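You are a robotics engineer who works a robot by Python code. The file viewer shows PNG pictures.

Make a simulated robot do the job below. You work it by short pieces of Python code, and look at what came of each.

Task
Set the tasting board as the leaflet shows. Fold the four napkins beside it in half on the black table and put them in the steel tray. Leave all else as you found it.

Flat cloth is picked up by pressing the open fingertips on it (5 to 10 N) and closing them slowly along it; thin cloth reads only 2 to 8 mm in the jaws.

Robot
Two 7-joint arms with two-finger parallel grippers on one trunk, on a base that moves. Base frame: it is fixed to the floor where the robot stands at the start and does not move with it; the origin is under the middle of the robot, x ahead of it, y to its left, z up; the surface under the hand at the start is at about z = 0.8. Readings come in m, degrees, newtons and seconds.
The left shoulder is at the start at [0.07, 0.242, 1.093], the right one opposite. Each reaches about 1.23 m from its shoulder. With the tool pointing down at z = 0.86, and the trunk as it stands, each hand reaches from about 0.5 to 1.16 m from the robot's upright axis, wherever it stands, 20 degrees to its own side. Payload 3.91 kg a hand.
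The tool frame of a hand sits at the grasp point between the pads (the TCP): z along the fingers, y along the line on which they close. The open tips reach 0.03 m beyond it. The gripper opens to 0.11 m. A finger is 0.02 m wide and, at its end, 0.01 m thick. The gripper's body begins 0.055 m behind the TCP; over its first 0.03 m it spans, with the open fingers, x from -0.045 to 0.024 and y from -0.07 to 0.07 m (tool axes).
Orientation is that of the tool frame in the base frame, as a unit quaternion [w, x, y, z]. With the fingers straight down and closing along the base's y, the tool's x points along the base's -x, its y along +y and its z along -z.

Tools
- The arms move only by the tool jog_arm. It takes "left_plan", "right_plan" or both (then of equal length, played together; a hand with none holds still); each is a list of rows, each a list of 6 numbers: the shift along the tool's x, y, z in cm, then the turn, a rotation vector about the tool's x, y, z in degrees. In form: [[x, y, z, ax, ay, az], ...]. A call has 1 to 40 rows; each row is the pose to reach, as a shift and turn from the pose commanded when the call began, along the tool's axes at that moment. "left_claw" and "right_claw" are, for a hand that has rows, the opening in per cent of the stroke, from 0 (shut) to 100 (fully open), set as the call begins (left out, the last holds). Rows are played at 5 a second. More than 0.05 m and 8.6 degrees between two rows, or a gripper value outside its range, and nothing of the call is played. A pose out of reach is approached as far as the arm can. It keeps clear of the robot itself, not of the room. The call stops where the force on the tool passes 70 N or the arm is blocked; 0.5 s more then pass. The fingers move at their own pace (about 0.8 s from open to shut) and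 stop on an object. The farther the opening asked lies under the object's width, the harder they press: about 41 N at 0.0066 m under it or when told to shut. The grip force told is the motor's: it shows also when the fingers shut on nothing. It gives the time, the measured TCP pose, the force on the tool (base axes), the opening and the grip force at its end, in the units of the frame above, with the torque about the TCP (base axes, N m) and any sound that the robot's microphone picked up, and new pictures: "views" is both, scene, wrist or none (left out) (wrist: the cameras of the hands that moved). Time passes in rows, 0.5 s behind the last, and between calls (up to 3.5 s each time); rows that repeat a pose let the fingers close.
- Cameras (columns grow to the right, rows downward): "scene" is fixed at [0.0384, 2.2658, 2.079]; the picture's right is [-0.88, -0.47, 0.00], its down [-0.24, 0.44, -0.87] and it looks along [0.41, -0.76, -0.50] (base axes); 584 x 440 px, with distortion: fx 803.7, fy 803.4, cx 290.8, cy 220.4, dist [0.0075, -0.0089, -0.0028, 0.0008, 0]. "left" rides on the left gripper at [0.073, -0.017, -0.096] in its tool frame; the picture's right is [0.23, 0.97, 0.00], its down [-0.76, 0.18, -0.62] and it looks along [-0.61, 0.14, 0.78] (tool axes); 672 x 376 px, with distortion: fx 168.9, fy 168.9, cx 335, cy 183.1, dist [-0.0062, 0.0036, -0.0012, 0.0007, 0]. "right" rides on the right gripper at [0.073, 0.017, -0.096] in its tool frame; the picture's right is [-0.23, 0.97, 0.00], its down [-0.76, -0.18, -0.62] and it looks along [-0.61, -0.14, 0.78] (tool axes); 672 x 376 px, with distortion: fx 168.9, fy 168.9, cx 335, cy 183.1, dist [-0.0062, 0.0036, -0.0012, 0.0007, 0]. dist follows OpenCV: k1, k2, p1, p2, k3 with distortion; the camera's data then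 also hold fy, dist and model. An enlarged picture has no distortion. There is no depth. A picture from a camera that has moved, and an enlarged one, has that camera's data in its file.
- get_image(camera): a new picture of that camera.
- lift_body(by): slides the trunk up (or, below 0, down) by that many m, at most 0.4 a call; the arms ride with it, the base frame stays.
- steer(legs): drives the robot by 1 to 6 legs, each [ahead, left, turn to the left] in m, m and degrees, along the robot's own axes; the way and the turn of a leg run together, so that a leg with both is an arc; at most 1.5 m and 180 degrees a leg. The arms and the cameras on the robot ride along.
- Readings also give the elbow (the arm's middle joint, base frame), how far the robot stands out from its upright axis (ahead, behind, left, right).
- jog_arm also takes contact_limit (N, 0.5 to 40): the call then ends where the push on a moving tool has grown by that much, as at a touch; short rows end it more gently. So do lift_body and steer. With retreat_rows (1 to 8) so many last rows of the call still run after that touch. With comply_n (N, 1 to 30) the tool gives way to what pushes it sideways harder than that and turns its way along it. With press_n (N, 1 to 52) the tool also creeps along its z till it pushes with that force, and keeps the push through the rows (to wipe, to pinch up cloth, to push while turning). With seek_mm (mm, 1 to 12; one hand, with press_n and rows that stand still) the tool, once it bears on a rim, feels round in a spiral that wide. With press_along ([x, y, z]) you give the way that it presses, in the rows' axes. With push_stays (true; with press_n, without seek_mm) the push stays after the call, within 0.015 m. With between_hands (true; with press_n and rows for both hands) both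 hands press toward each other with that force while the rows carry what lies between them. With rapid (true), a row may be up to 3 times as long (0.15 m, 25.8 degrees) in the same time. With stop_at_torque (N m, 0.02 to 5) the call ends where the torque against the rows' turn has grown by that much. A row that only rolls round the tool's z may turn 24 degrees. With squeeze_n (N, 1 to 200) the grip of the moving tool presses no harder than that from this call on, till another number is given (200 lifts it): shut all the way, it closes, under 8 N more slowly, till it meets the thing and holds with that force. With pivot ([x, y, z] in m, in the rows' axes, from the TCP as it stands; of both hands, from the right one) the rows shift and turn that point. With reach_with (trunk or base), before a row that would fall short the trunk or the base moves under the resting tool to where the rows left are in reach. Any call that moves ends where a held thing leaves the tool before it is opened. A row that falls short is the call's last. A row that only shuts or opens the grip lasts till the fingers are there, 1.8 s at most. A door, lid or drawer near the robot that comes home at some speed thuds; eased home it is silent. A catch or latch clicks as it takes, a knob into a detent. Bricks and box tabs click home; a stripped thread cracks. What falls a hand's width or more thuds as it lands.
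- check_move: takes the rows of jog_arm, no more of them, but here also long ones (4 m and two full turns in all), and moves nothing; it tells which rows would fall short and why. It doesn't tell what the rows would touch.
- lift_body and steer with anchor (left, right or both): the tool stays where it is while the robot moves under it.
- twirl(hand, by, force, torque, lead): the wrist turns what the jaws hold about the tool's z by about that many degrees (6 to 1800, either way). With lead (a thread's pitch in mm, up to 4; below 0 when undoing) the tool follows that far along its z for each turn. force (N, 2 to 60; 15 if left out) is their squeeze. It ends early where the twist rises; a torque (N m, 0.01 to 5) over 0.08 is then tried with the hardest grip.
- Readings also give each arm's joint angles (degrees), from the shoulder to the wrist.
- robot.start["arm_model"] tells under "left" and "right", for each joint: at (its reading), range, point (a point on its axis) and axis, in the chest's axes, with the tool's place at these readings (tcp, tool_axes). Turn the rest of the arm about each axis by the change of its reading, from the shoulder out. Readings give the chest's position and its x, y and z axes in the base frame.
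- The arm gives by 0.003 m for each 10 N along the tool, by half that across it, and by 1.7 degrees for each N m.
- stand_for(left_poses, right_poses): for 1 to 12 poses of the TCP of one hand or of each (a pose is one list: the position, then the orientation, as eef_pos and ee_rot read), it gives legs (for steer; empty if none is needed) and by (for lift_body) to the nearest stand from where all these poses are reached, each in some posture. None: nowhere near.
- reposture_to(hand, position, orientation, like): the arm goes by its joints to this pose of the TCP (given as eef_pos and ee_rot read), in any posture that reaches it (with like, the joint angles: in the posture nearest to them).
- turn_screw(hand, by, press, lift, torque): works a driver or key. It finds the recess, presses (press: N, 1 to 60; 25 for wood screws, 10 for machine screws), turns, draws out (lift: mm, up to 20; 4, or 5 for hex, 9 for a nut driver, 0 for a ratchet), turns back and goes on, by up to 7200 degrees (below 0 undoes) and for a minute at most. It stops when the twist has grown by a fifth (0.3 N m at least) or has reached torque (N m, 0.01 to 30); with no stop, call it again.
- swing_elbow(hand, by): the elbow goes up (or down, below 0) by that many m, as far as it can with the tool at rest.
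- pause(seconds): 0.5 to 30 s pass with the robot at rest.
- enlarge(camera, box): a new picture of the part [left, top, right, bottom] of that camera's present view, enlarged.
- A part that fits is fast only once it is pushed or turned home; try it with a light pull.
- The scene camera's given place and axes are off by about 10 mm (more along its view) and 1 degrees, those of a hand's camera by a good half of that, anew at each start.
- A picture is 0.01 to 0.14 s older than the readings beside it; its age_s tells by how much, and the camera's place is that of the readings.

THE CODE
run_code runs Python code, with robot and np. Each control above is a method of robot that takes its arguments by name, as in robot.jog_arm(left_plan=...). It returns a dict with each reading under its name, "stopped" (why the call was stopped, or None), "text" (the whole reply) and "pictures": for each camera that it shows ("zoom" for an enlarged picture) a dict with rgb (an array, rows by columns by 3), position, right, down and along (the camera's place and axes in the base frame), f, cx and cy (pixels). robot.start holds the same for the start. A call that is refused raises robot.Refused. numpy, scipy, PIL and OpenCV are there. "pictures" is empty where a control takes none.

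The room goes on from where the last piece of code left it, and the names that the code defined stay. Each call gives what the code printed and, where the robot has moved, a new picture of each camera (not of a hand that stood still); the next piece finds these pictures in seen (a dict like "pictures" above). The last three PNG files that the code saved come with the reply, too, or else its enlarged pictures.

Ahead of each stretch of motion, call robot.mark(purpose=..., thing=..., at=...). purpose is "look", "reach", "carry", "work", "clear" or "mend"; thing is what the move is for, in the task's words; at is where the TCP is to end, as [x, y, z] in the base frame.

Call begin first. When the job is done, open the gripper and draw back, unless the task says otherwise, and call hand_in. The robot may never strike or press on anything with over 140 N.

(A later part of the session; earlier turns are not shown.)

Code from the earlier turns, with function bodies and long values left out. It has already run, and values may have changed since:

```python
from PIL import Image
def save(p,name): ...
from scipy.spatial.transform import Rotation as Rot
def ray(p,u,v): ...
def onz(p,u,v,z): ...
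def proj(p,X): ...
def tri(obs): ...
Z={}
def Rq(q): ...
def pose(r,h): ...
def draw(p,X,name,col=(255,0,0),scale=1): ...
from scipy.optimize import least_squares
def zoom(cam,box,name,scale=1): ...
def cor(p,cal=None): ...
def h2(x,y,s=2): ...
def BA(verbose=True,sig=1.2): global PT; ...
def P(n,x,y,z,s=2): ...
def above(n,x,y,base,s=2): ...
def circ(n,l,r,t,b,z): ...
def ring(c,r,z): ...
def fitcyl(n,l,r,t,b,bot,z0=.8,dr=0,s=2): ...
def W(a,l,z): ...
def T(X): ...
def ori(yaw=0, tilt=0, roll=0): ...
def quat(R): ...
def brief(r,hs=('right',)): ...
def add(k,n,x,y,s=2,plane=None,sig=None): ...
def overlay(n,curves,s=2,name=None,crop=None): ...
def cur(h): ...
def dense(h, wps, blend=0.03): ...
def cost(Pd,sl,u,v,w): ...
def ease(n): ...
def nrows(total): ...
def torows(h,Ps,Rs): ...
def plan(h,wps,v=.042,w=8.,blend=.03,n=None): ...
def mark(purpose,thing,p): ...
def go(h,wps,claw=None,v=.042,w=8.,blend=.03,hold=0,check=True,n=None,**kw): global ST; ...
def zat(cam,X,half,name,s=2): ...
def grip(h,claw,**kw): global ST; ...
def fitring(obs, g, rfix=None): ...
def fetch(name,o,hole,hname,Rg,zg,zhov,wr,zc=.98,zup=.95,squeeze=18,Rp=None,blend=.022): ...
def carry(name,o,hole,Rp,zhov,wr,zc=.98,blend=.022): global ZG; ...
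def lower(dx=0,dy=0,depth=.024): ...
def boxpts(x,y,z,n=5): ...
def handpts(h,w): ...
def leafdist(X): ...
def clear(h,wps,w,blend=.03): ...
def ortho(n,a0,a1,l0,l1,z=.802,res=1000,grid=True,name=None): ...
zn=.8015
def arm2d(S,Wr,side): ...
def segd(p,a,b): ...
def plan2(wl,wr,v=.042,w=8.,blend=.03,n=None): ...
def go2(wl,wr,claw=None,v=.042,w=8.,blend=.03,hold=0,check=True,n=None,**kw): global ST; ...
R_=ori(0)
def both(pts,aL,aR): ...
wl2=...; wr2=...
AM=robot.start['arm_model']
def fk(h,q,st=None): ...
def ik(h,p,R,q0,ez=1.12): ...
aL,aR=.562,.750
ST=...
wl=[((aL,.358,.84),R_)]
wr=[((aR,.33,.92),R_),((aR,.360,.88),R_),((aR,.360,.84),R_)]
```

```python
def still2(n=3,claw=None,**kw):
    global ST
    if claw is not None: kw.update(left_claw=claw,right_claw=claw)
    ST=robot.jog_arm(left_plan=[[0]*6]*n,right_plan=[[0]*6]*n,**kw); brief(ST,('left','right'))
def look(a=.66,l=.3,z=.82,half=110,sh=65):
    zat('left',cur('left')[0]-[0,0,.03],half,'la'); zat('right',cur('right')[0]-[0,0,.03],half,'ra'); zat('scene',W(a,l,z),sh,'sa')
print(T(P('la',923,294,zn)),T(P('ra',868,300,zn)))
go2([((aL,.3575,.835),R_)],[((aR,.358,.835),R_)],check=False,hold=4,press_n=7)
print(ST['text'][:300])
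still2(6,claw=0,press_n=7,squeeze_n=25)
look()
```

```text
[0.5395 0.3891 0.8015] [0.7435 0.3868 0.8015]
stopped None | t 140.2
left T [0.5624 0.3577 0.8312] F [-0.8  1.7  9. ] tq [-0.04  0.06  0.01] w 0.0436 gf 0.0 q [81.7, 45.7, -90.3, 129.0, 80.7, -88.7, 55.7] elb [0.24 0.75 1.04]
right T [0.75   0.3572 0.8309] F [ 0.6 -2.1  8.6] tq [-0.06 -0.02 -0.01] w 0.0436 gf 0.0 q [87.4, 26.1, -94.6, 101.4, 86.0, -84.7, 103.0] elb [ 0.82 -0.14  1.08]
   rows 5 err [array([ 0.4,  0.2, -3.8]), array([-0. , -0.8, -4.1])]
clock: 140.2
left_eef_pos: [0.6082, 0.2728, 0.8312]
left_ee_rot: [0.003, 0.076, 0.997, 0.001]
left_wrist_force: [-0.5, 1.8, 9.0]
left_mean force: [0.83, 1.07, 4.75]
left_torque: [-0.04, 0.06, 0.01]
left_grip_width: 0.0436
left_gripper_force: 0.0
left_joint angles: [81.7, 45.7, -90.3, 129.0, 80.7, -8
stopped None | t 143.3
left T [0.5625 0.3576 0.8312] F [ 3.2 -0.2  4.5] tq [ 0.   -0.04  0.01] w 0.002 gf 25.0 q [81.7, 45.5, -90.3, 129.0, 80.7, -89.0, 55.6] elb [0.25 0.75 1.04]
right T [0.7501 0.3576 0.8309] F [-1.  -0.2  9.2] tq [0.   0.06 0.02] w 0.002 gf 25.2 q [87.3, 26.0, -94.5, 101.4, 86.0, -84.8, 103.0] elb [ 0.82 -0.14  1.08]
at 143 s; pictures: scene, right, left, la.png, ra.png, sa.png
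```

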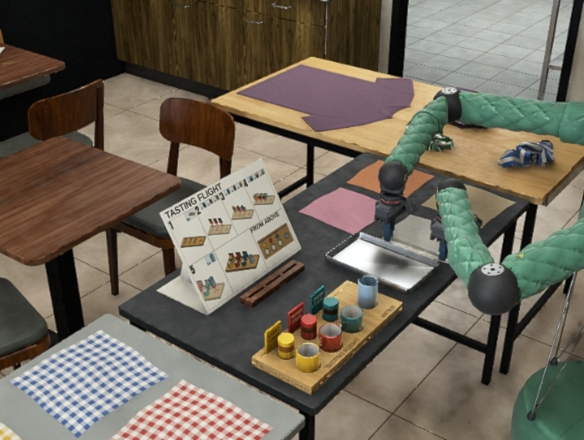

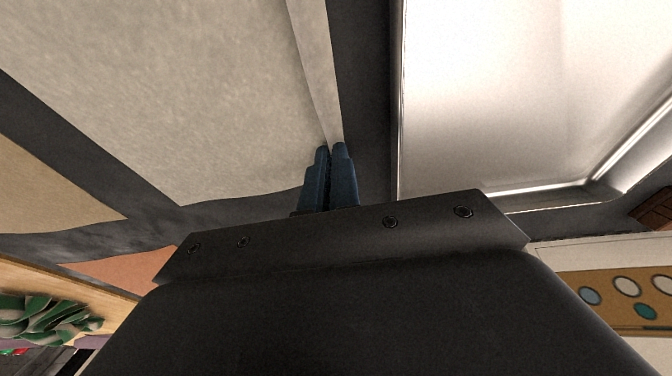

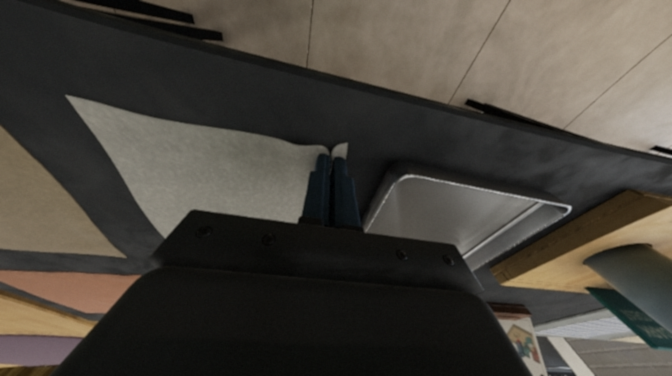

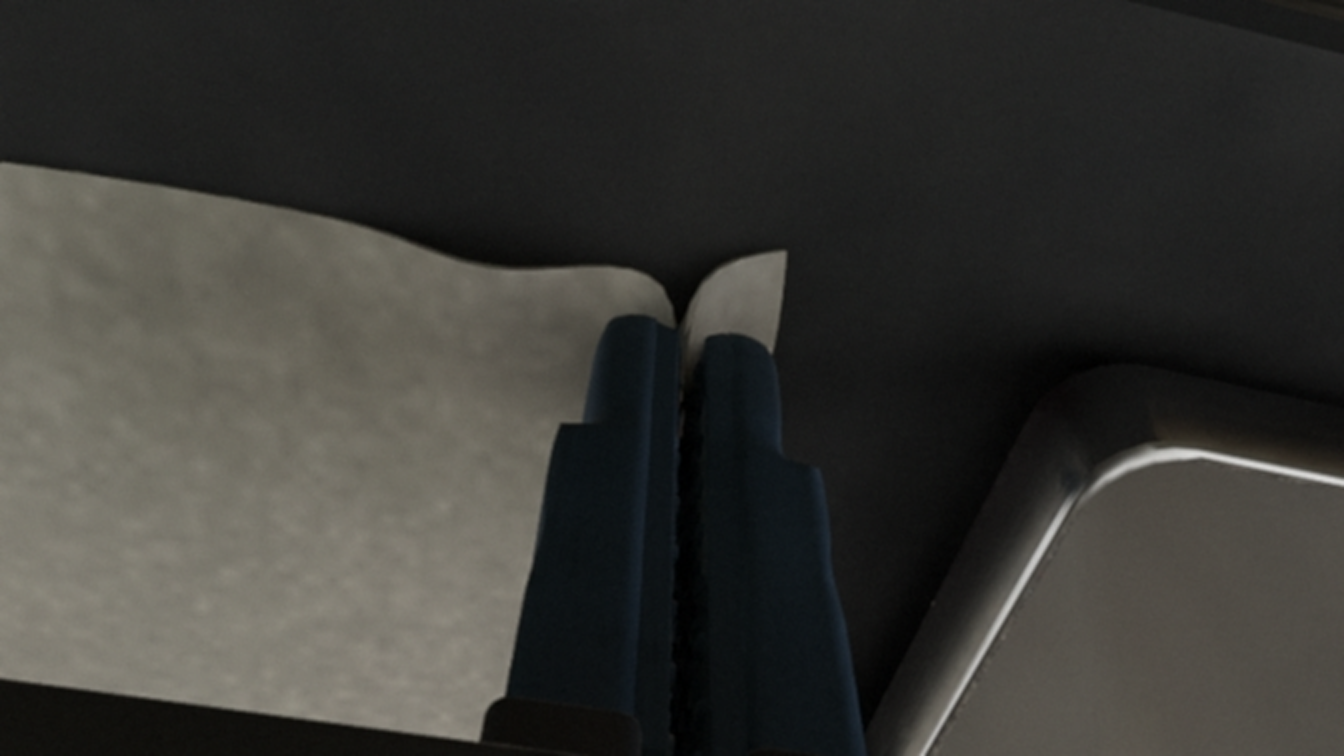

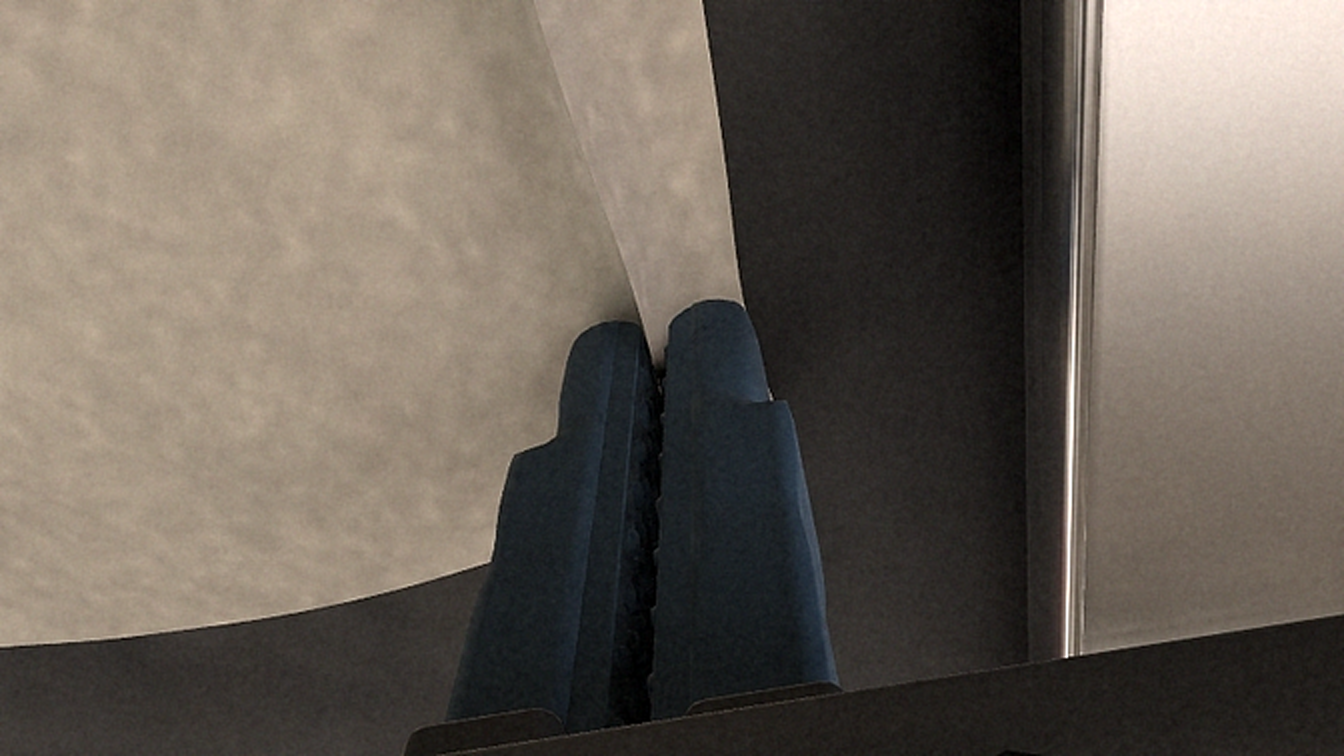

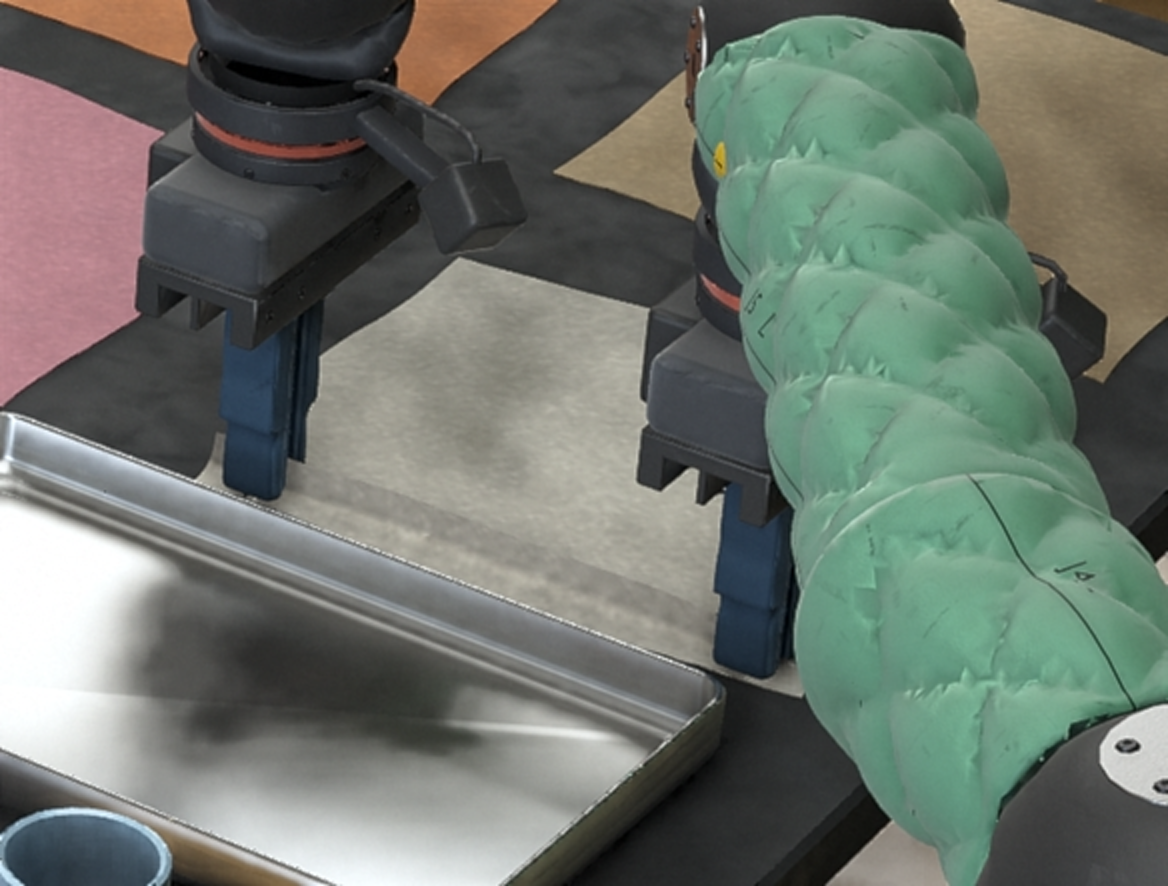

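```python
def grab(cam,name):
    p=robot.get_image(camera=cam)['pictures'][cam]; p['cam']=cam; Z[name]=p; return p
grab('left','L'); grab('right','R')
a=ortho('L',.50,.66,.12,.44,res=3000); b=ortho('R',.66,.82,.12,.44,res=3000)
Image.fromarray(np.vstack([b,a])).save('a.png')
```

```text
at 143 s; pictures: a.png
```

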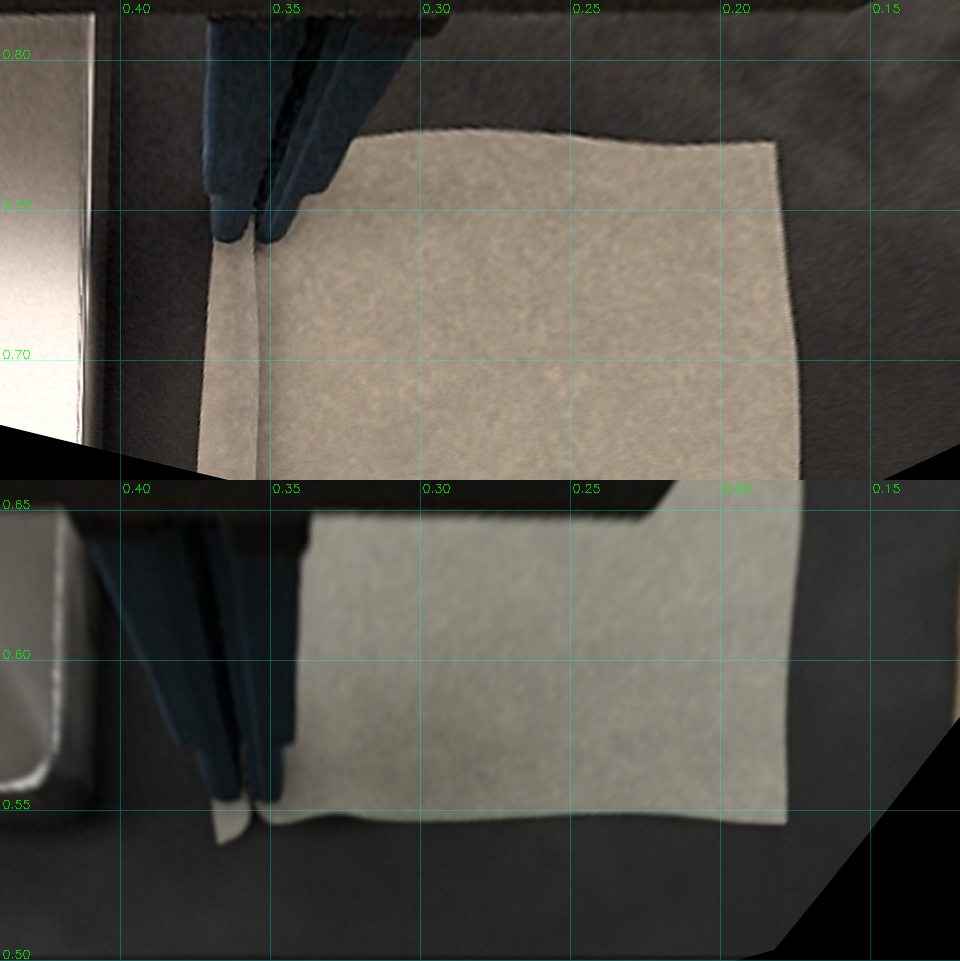

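```python
def tipw(a,l,z,roll=0,yaw=0,tilt=0):
    R=ori(yaw,tilt,roll); return (np.array([a,l,z])-.03*T(R[:,2]),R)
def tip(h): t,R=cur(h); return T(t+.03*R[:,2])
def arc(h,lend,zend,aend=None,roll=22,top=None):
    p=tip(h); aend=p[0] if aend is None else aend; c=(p[1]+lend)/2; r=(p[1]-lend)/2; top=top or r+.008; out=[]
    for s in np.linspace(0,1,11)[1:]:
        ang=np.pi*s*.94; out.append(tipw(p[0]+(aend-p[0])*s,c+r*np.cos(ang)-(c+r*np.cos(np.pi*.94)-lend)*s,p[2]+top*np.sin(ang)+(zend-p[2]-top*np.sin(np.pi*.94))*s*s,roll*s))
    return out
mark('work','white napkin',(aL,.225,.853))
go2(arc('left',.235,.826,.565),arc('right',.236,.826,.752),v=.018,blend=.01)
look(l=.26,half=150)
```

```text
stopped None | t 147.0
left T [0.565  0.2242 0.8512] F [ 0.6 -0.2 -0.2] tq [0.01 0.05 0.04] w 0.002 gf 25.7 q [94.7, 21.7, -102.7, 129.3, 82.4, -100.5, 80.4] elb [0.44 0.63 1.13]
right T [0.7506 0.2247 0.8501] F [0.2 0.3 0. ] tq [-0.07  0.02  0.01] w 0.002 gf 25.3 q [82.6, 48.0, -89.0, 121.0, 78.7, -67.0, 101.3] elb [ 0.79 -0.35  1.05]
   rows 13 err [array([-0. ,  0.4, -2.6]), array([-1.4, -0.1, -3.7])]
at 147 s; pictures: scene, right, left, la.png, ra.png, sa.png
```

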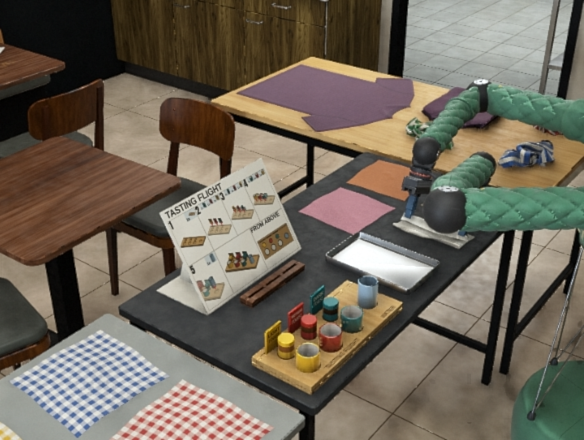

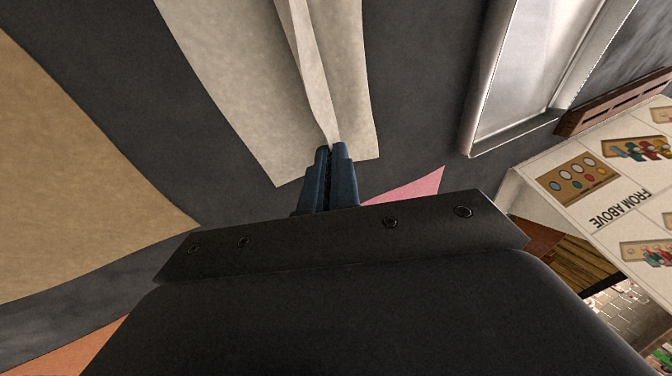

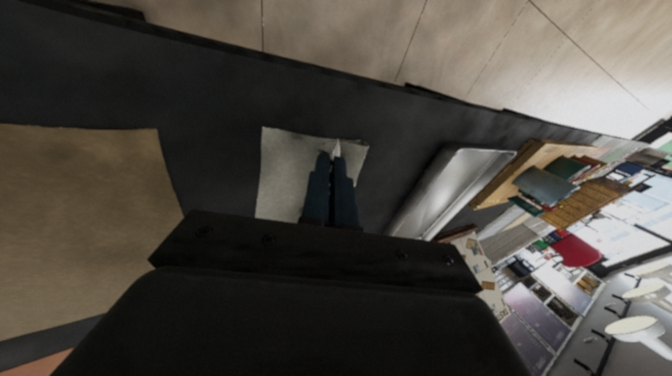

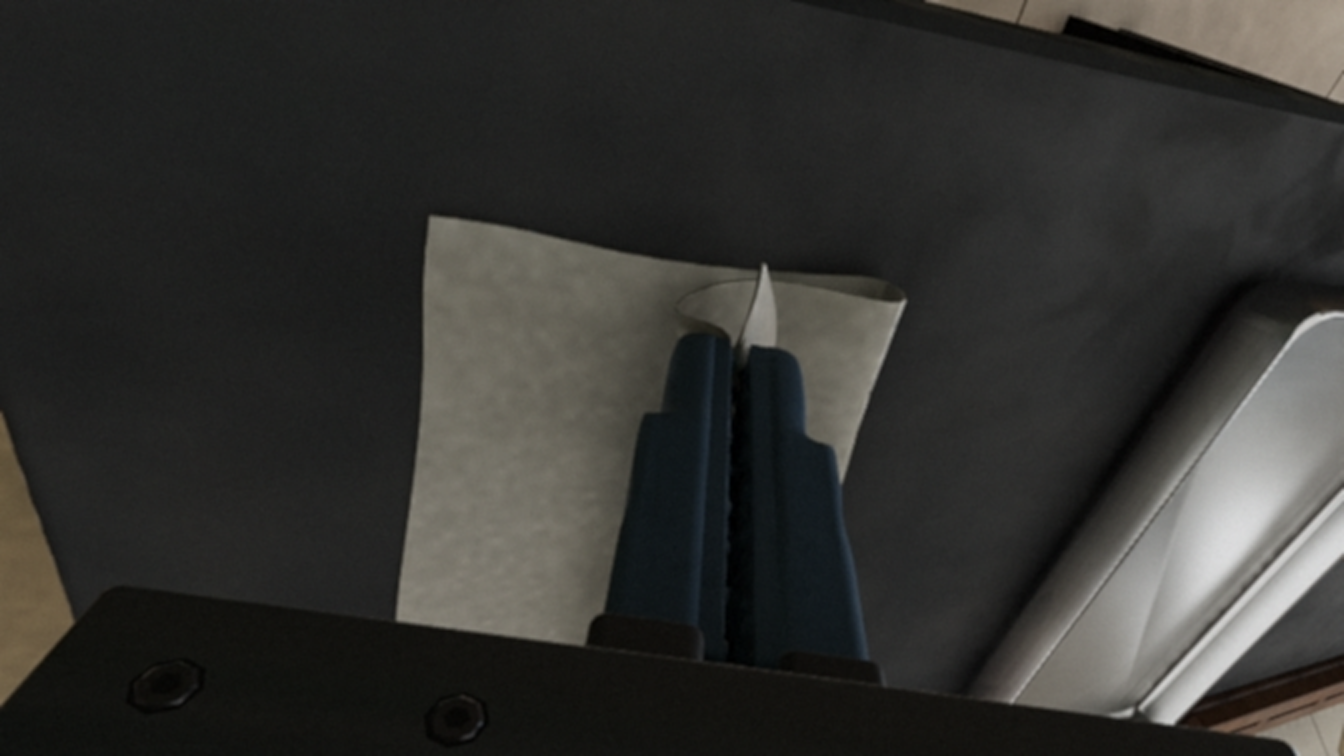

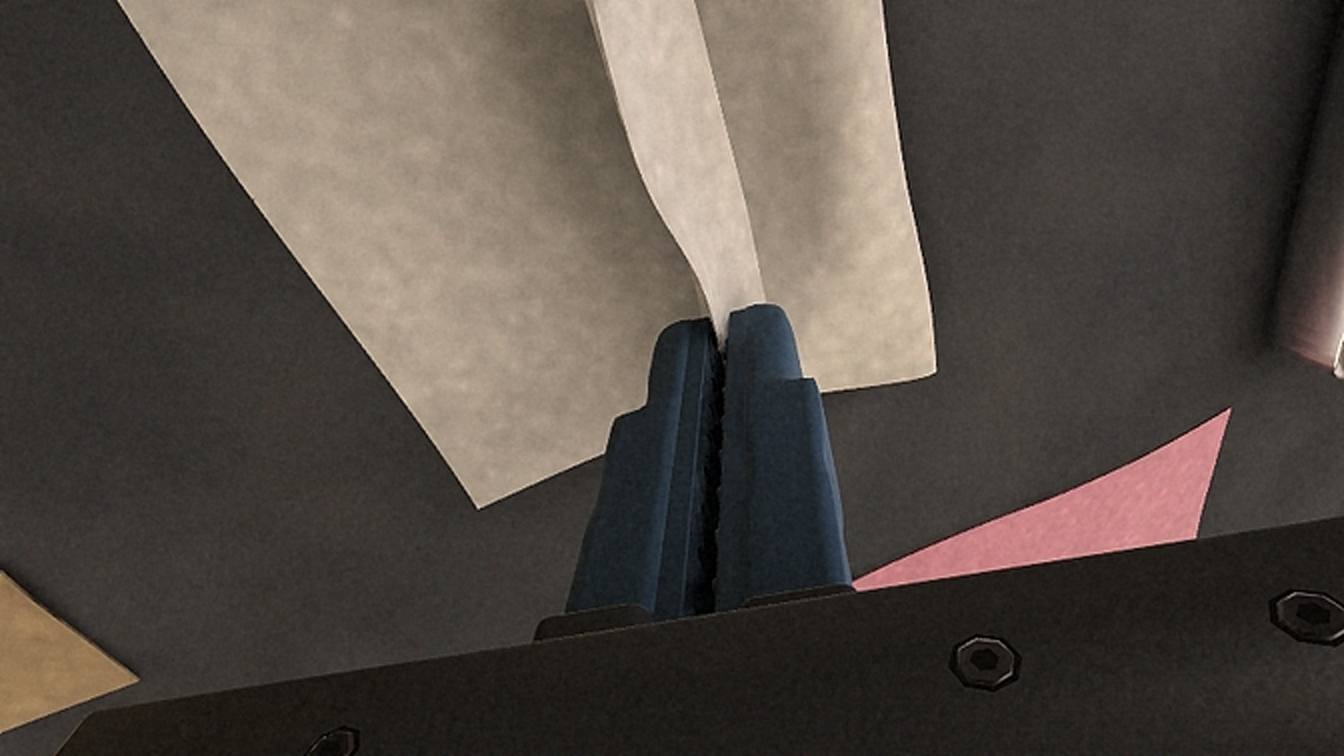

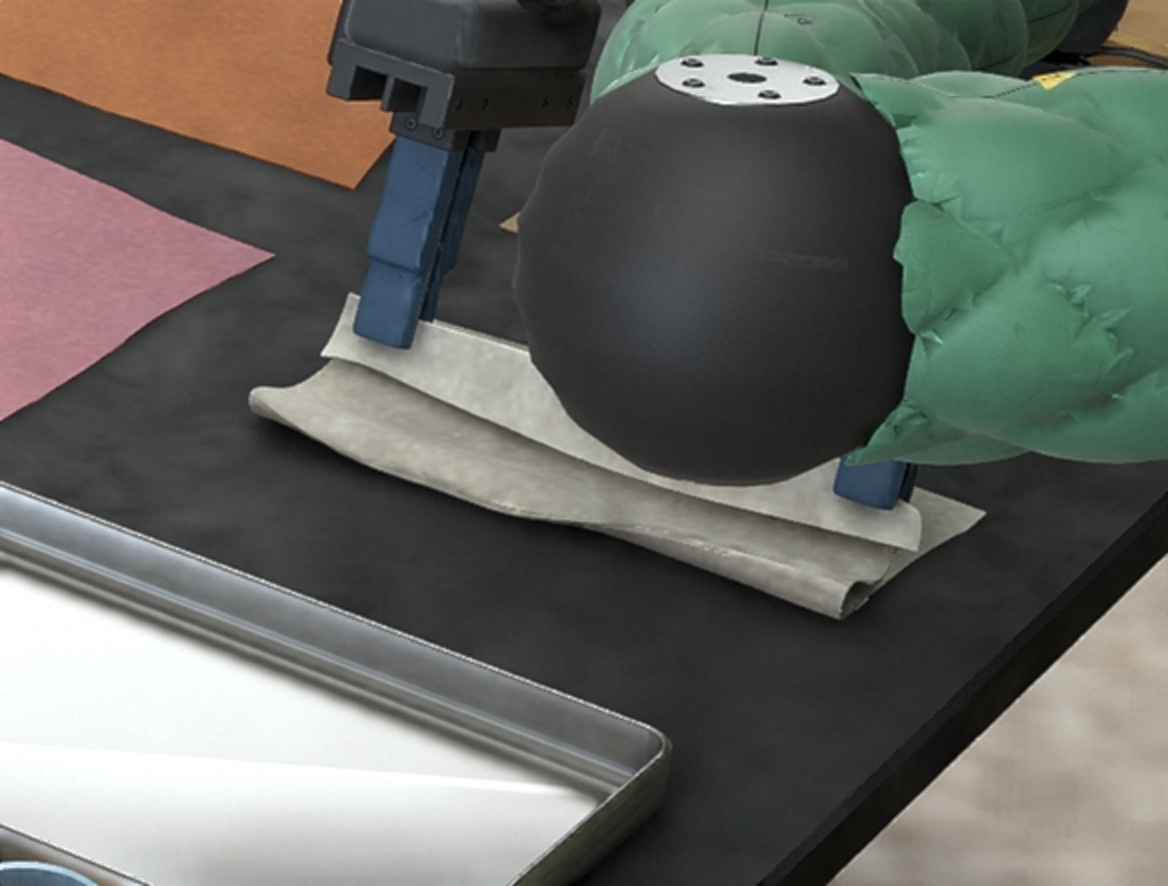

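```python
def top2(a0=.50,am=.66,a1=.82,l0=.12,l1=.44,z=.803,name='a'):
    grab('left','L'); grab('right','R')
    a=ortho('L',a0,am,l0,l1,z=z,res=3000); b=ortho('R',am,a1,l0,l1,z=z,res=3000)
    Image.fromarray(np.vstack([b,a])).save(name+'.png')
top2()
print(tip('left'),tip('right'))
for k,o in dict(foldnear=[('la',906,298),('sa',850,590)],foldfar=[('ra',936,372),('sa',252,398)],tailnear=[('la',765,263),('sa',920,550)],rn=[('la',429,215),('sa',986,514)]).items():
    X,e=tri([(cor(Z[n]),*h2(x,y)) for n,x,y in o]); print(k,T(X),np.round(e,4))
```

```text
[0.5648 0.2354 0.8234] [0.7506 0.236  0.8223]
foldnear [0.5506 0.2781 0.8127] [0.0003 0.0003]
foldfar [0.779  0.2847 0.8116] [0.0002 0.0002]
tailnear [0.5434 0.2413 0.8135] [0.0001 0.0001]
rn [0.5449 0.183  0.7991] [0.0003 0.0003]
at 147 s; pictures: a.png
```

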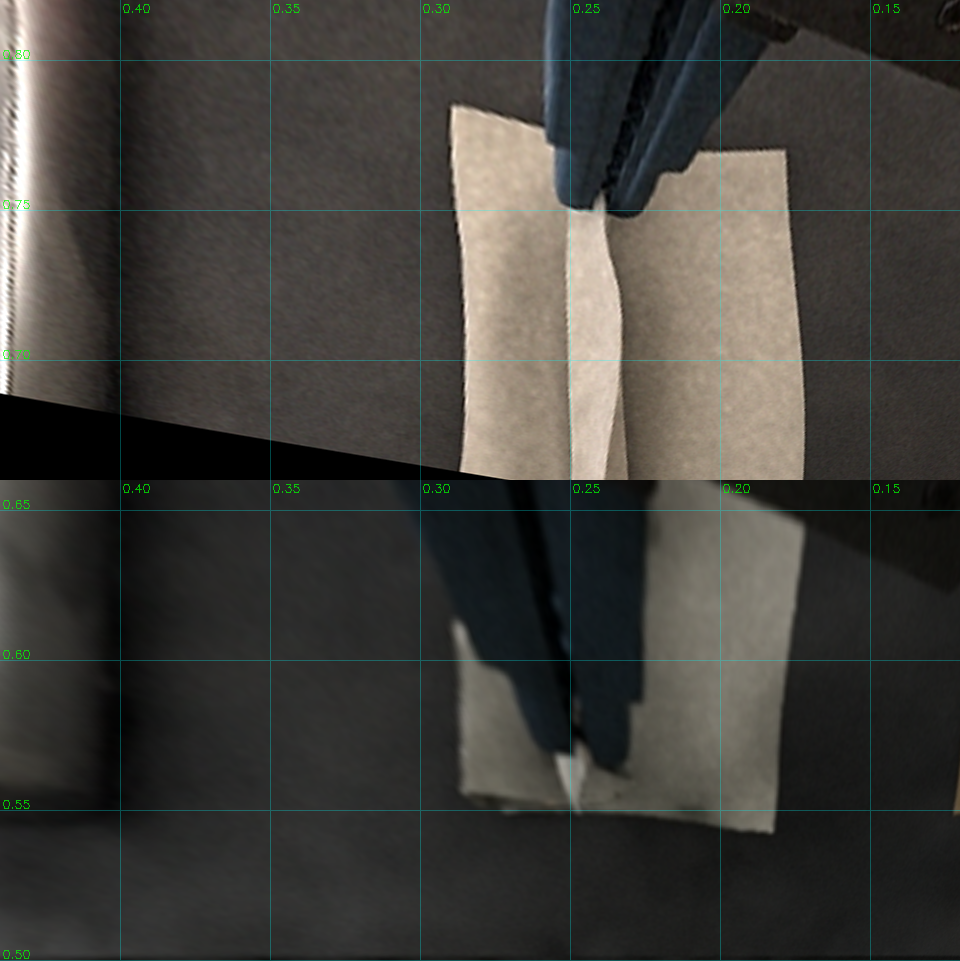

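```python
pl,pr=tip('left'),tip('right')
go2([tipw(.564,.218,.828,24)],[tipw(.751,.220,.828,24)],v=.012,check=False)
mark('clear','white napkin',(.564,.23,.90))
go2([tipw(.564,.212,.838,24),tipw(.564,.215,.875,14),tipw(.566,.25,.88,0)],[tipw(.751,.214,.838,24),tipw(.751,.217,.875,14),tipw(.753,.25,.88,0)],claw=36,v=.02,blend=.015)
look(l=.24,half=150)
```

```text
stopped None | t 148.0
left T [0.5647 0.2066 0.8556] F [ 0.8 -0.1 -0.2] tq [0.   0.04 0.03] w 0.002 gf 24.9 q [98.0, 18.1, -105.7, 128.7, 84.5, -98.7, 83.0] elb [0.46 0.6  1.17]
right T [0.7517 0.2082 0.855 ] F [-0.   0.8  0. ] tq [-0.11  0.05  0.02] w 0.002 gf 25.4 q [82.0, 50.5, -88.5, 122.5, 78.4, -65.3, 100.4] elb [ 0.79 -0.37  1.05]
   rows 3 err [array([0.7, 0.8, 0.2]), array([ 0.7,  0.4, -0.4])]
stopped None | t 150.1
left T [0.565  0.2503 0.91  ] F [ 0.4 -0.  -0.4] tq [0.01 0.04 0.  ] w 0.04 gf 0.1 q [94.6, 34.1, -94.8, 131.1, 90.6, -85.8, 69.3] elb [0.34 0.7  1.14]
right T [0.7523 0.2505 0.9105] F [ 0.2 -0.1  0. ] tq [0.02 0.02 0.  ] w 0.04 gf 0.0 q [91.2, 37.7, -91.3, 113.1, 90.2, -88.9, 102.8] elb [ 0.82 -0.25  1.12]
   rows 6 err [array([-1. ,  0.3,  0. ]), array([-0.7,  0.5,  0.5])]
at 150 s; pictures: scene, right, left, la.png, ra.png, sa.png
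```

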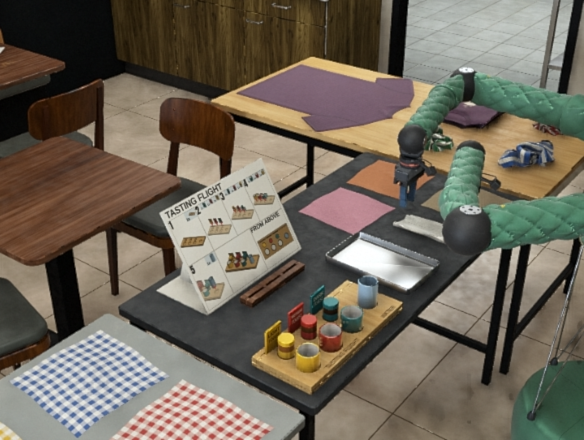

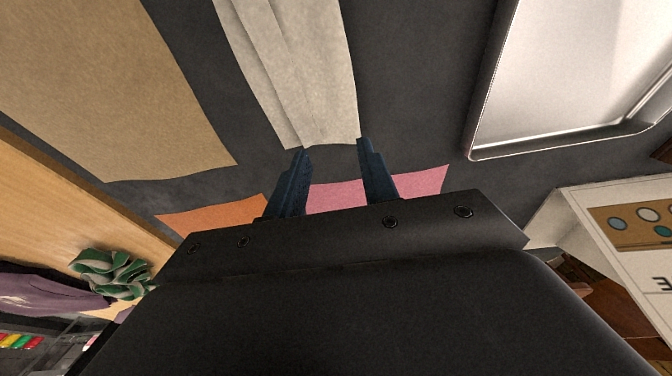

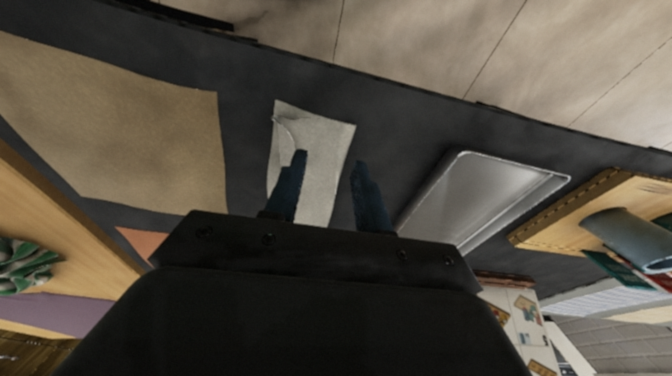

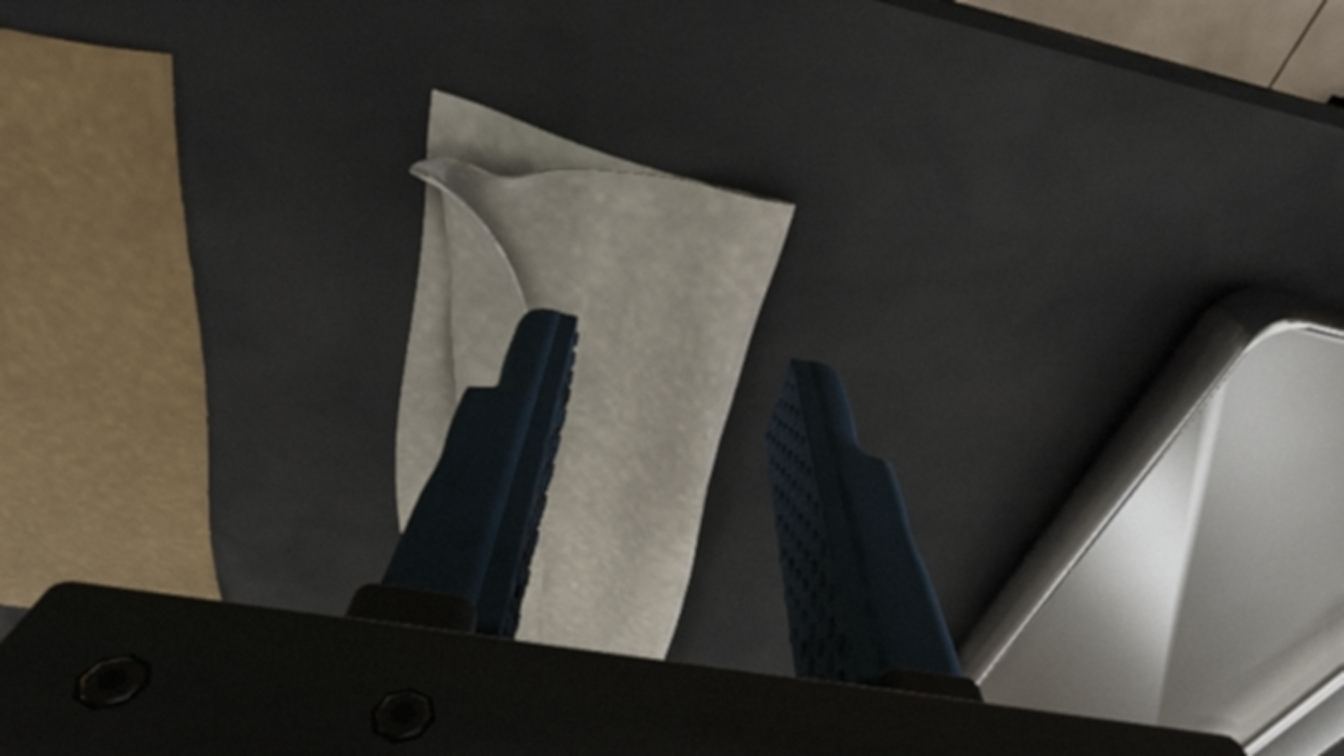

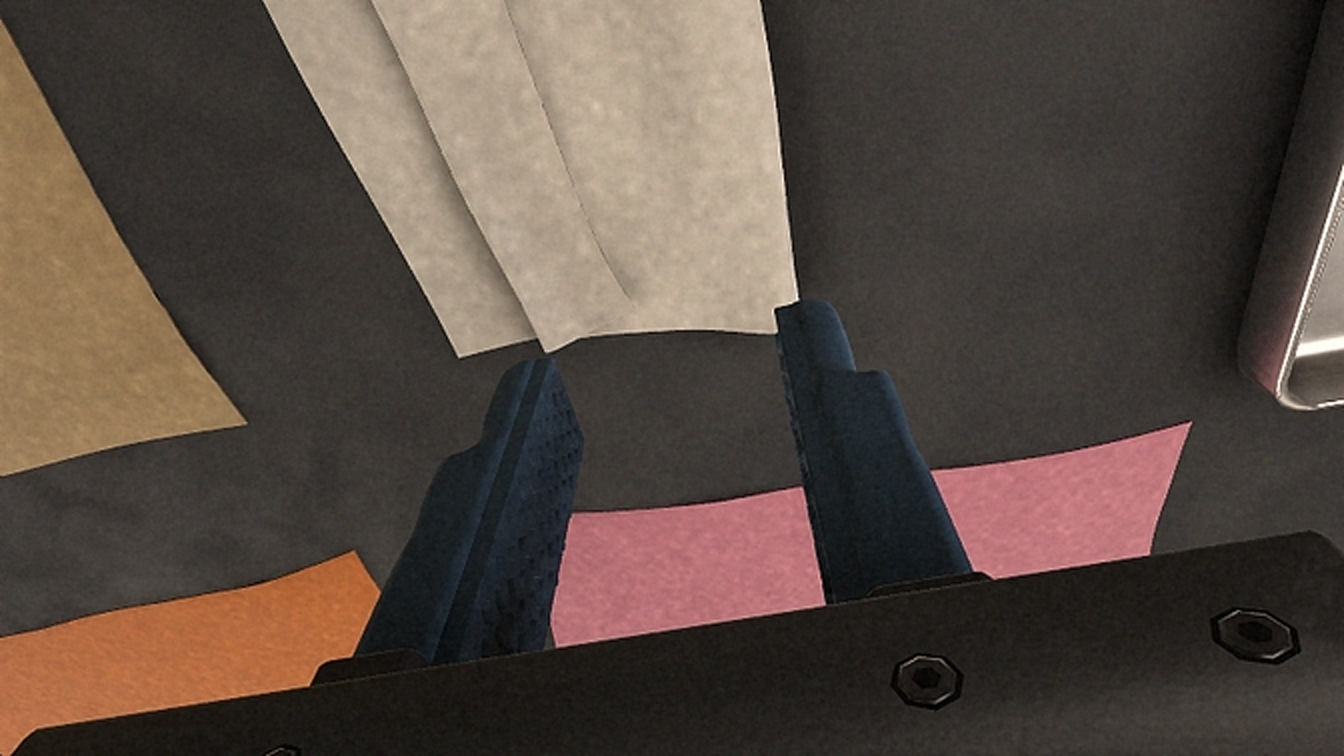

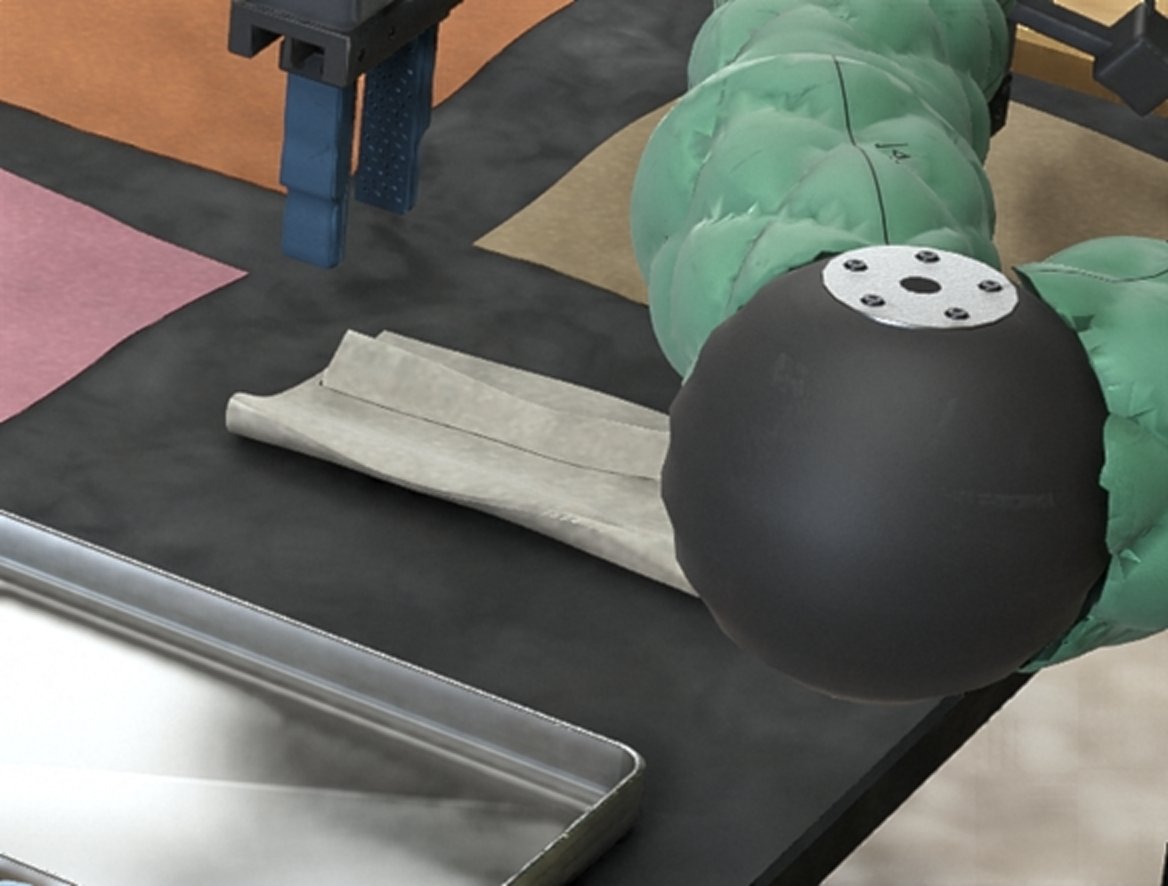

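```python
top2(am=.64,l0=.12,l1=.36)
zat('right',W(.70,.22,.8),100,'ra'); zat('left',W(.57,.21,.8),50,'la')
```

```text
at 150 s; pictures: a.png, ra.png, la.png
```

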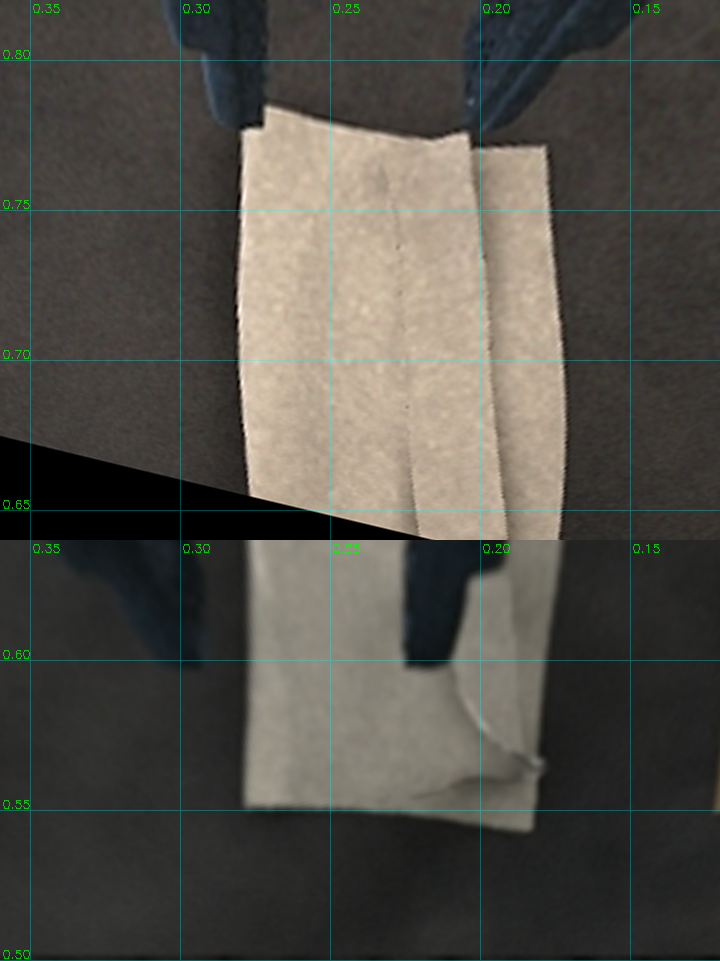

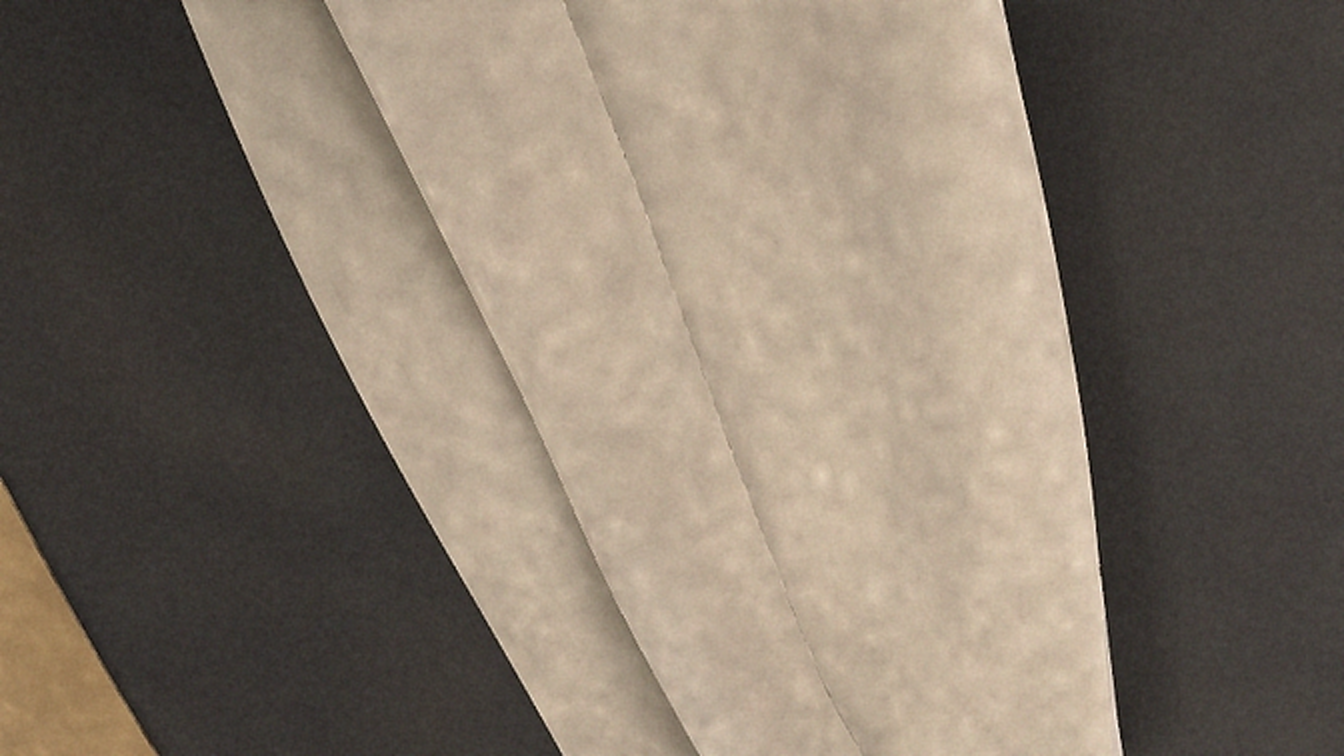

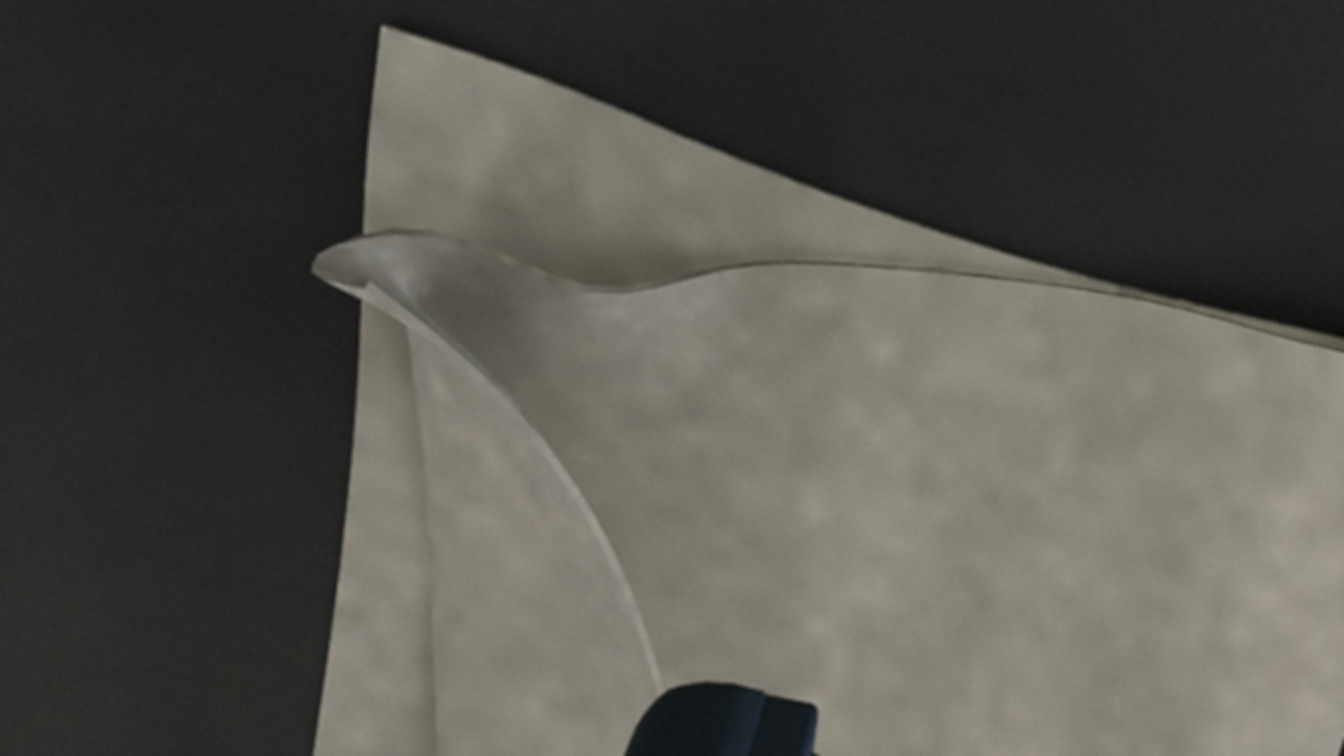

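```python
def stroke(a,l0,l1,z=.8055,a2=None,l2=.25):
    return [tipw(a,l0+.006,z+.02),tipw(a,l0,z),tipw(a,l1,z),tipw(a,l1-.008,z+.03),tipw(a2 or a,l2,.855)]
wl=stroke(.590,.228,.165,a2=.575); wr=stroke(.757,.238,.170,a2=.755)
go2(wl,wr,v=.015,blend=.005,check='only')
mark('mend','white napkin',(.59,.165,.8355))
go2(wl,wr,claw=2,v=.016,blend=.005)
top2(am=.64,l0=.12,l1=.36); zat('scene',W(.66,.24,.8),60,'sa')
```

```text
20 every row is in reach
stopped None | t 154.4
left T [0.5754 0.2492 0.8852] F [ 0.3 -0.1 -0.3] tq [0.01 0.03 0.  ] w 0.0016 gf 0.1 q [92.2, 33.5, -95.5, 129.6, 88.4, -85.4, 68.3] elb [0.35 0.7  1.12]
right T [0.7556 0.2491 0.8852] F [ 0.1 -0.1 -0.1] tq [0.01 0.01 0.  ] w 0.002 gf 0.0 q [89.7, 37.8, -92.2, 112.8, 88.3, -87.8, 102.4] elb [ 0.82 -0.25  1.1 ]
   rows 19 err [array([ 0.4, -0.8,  0.2]), array([ 0.6, -0.9,  0.2])]
at 154 s; pictures: scene, right, left, a.png, sa.png
```

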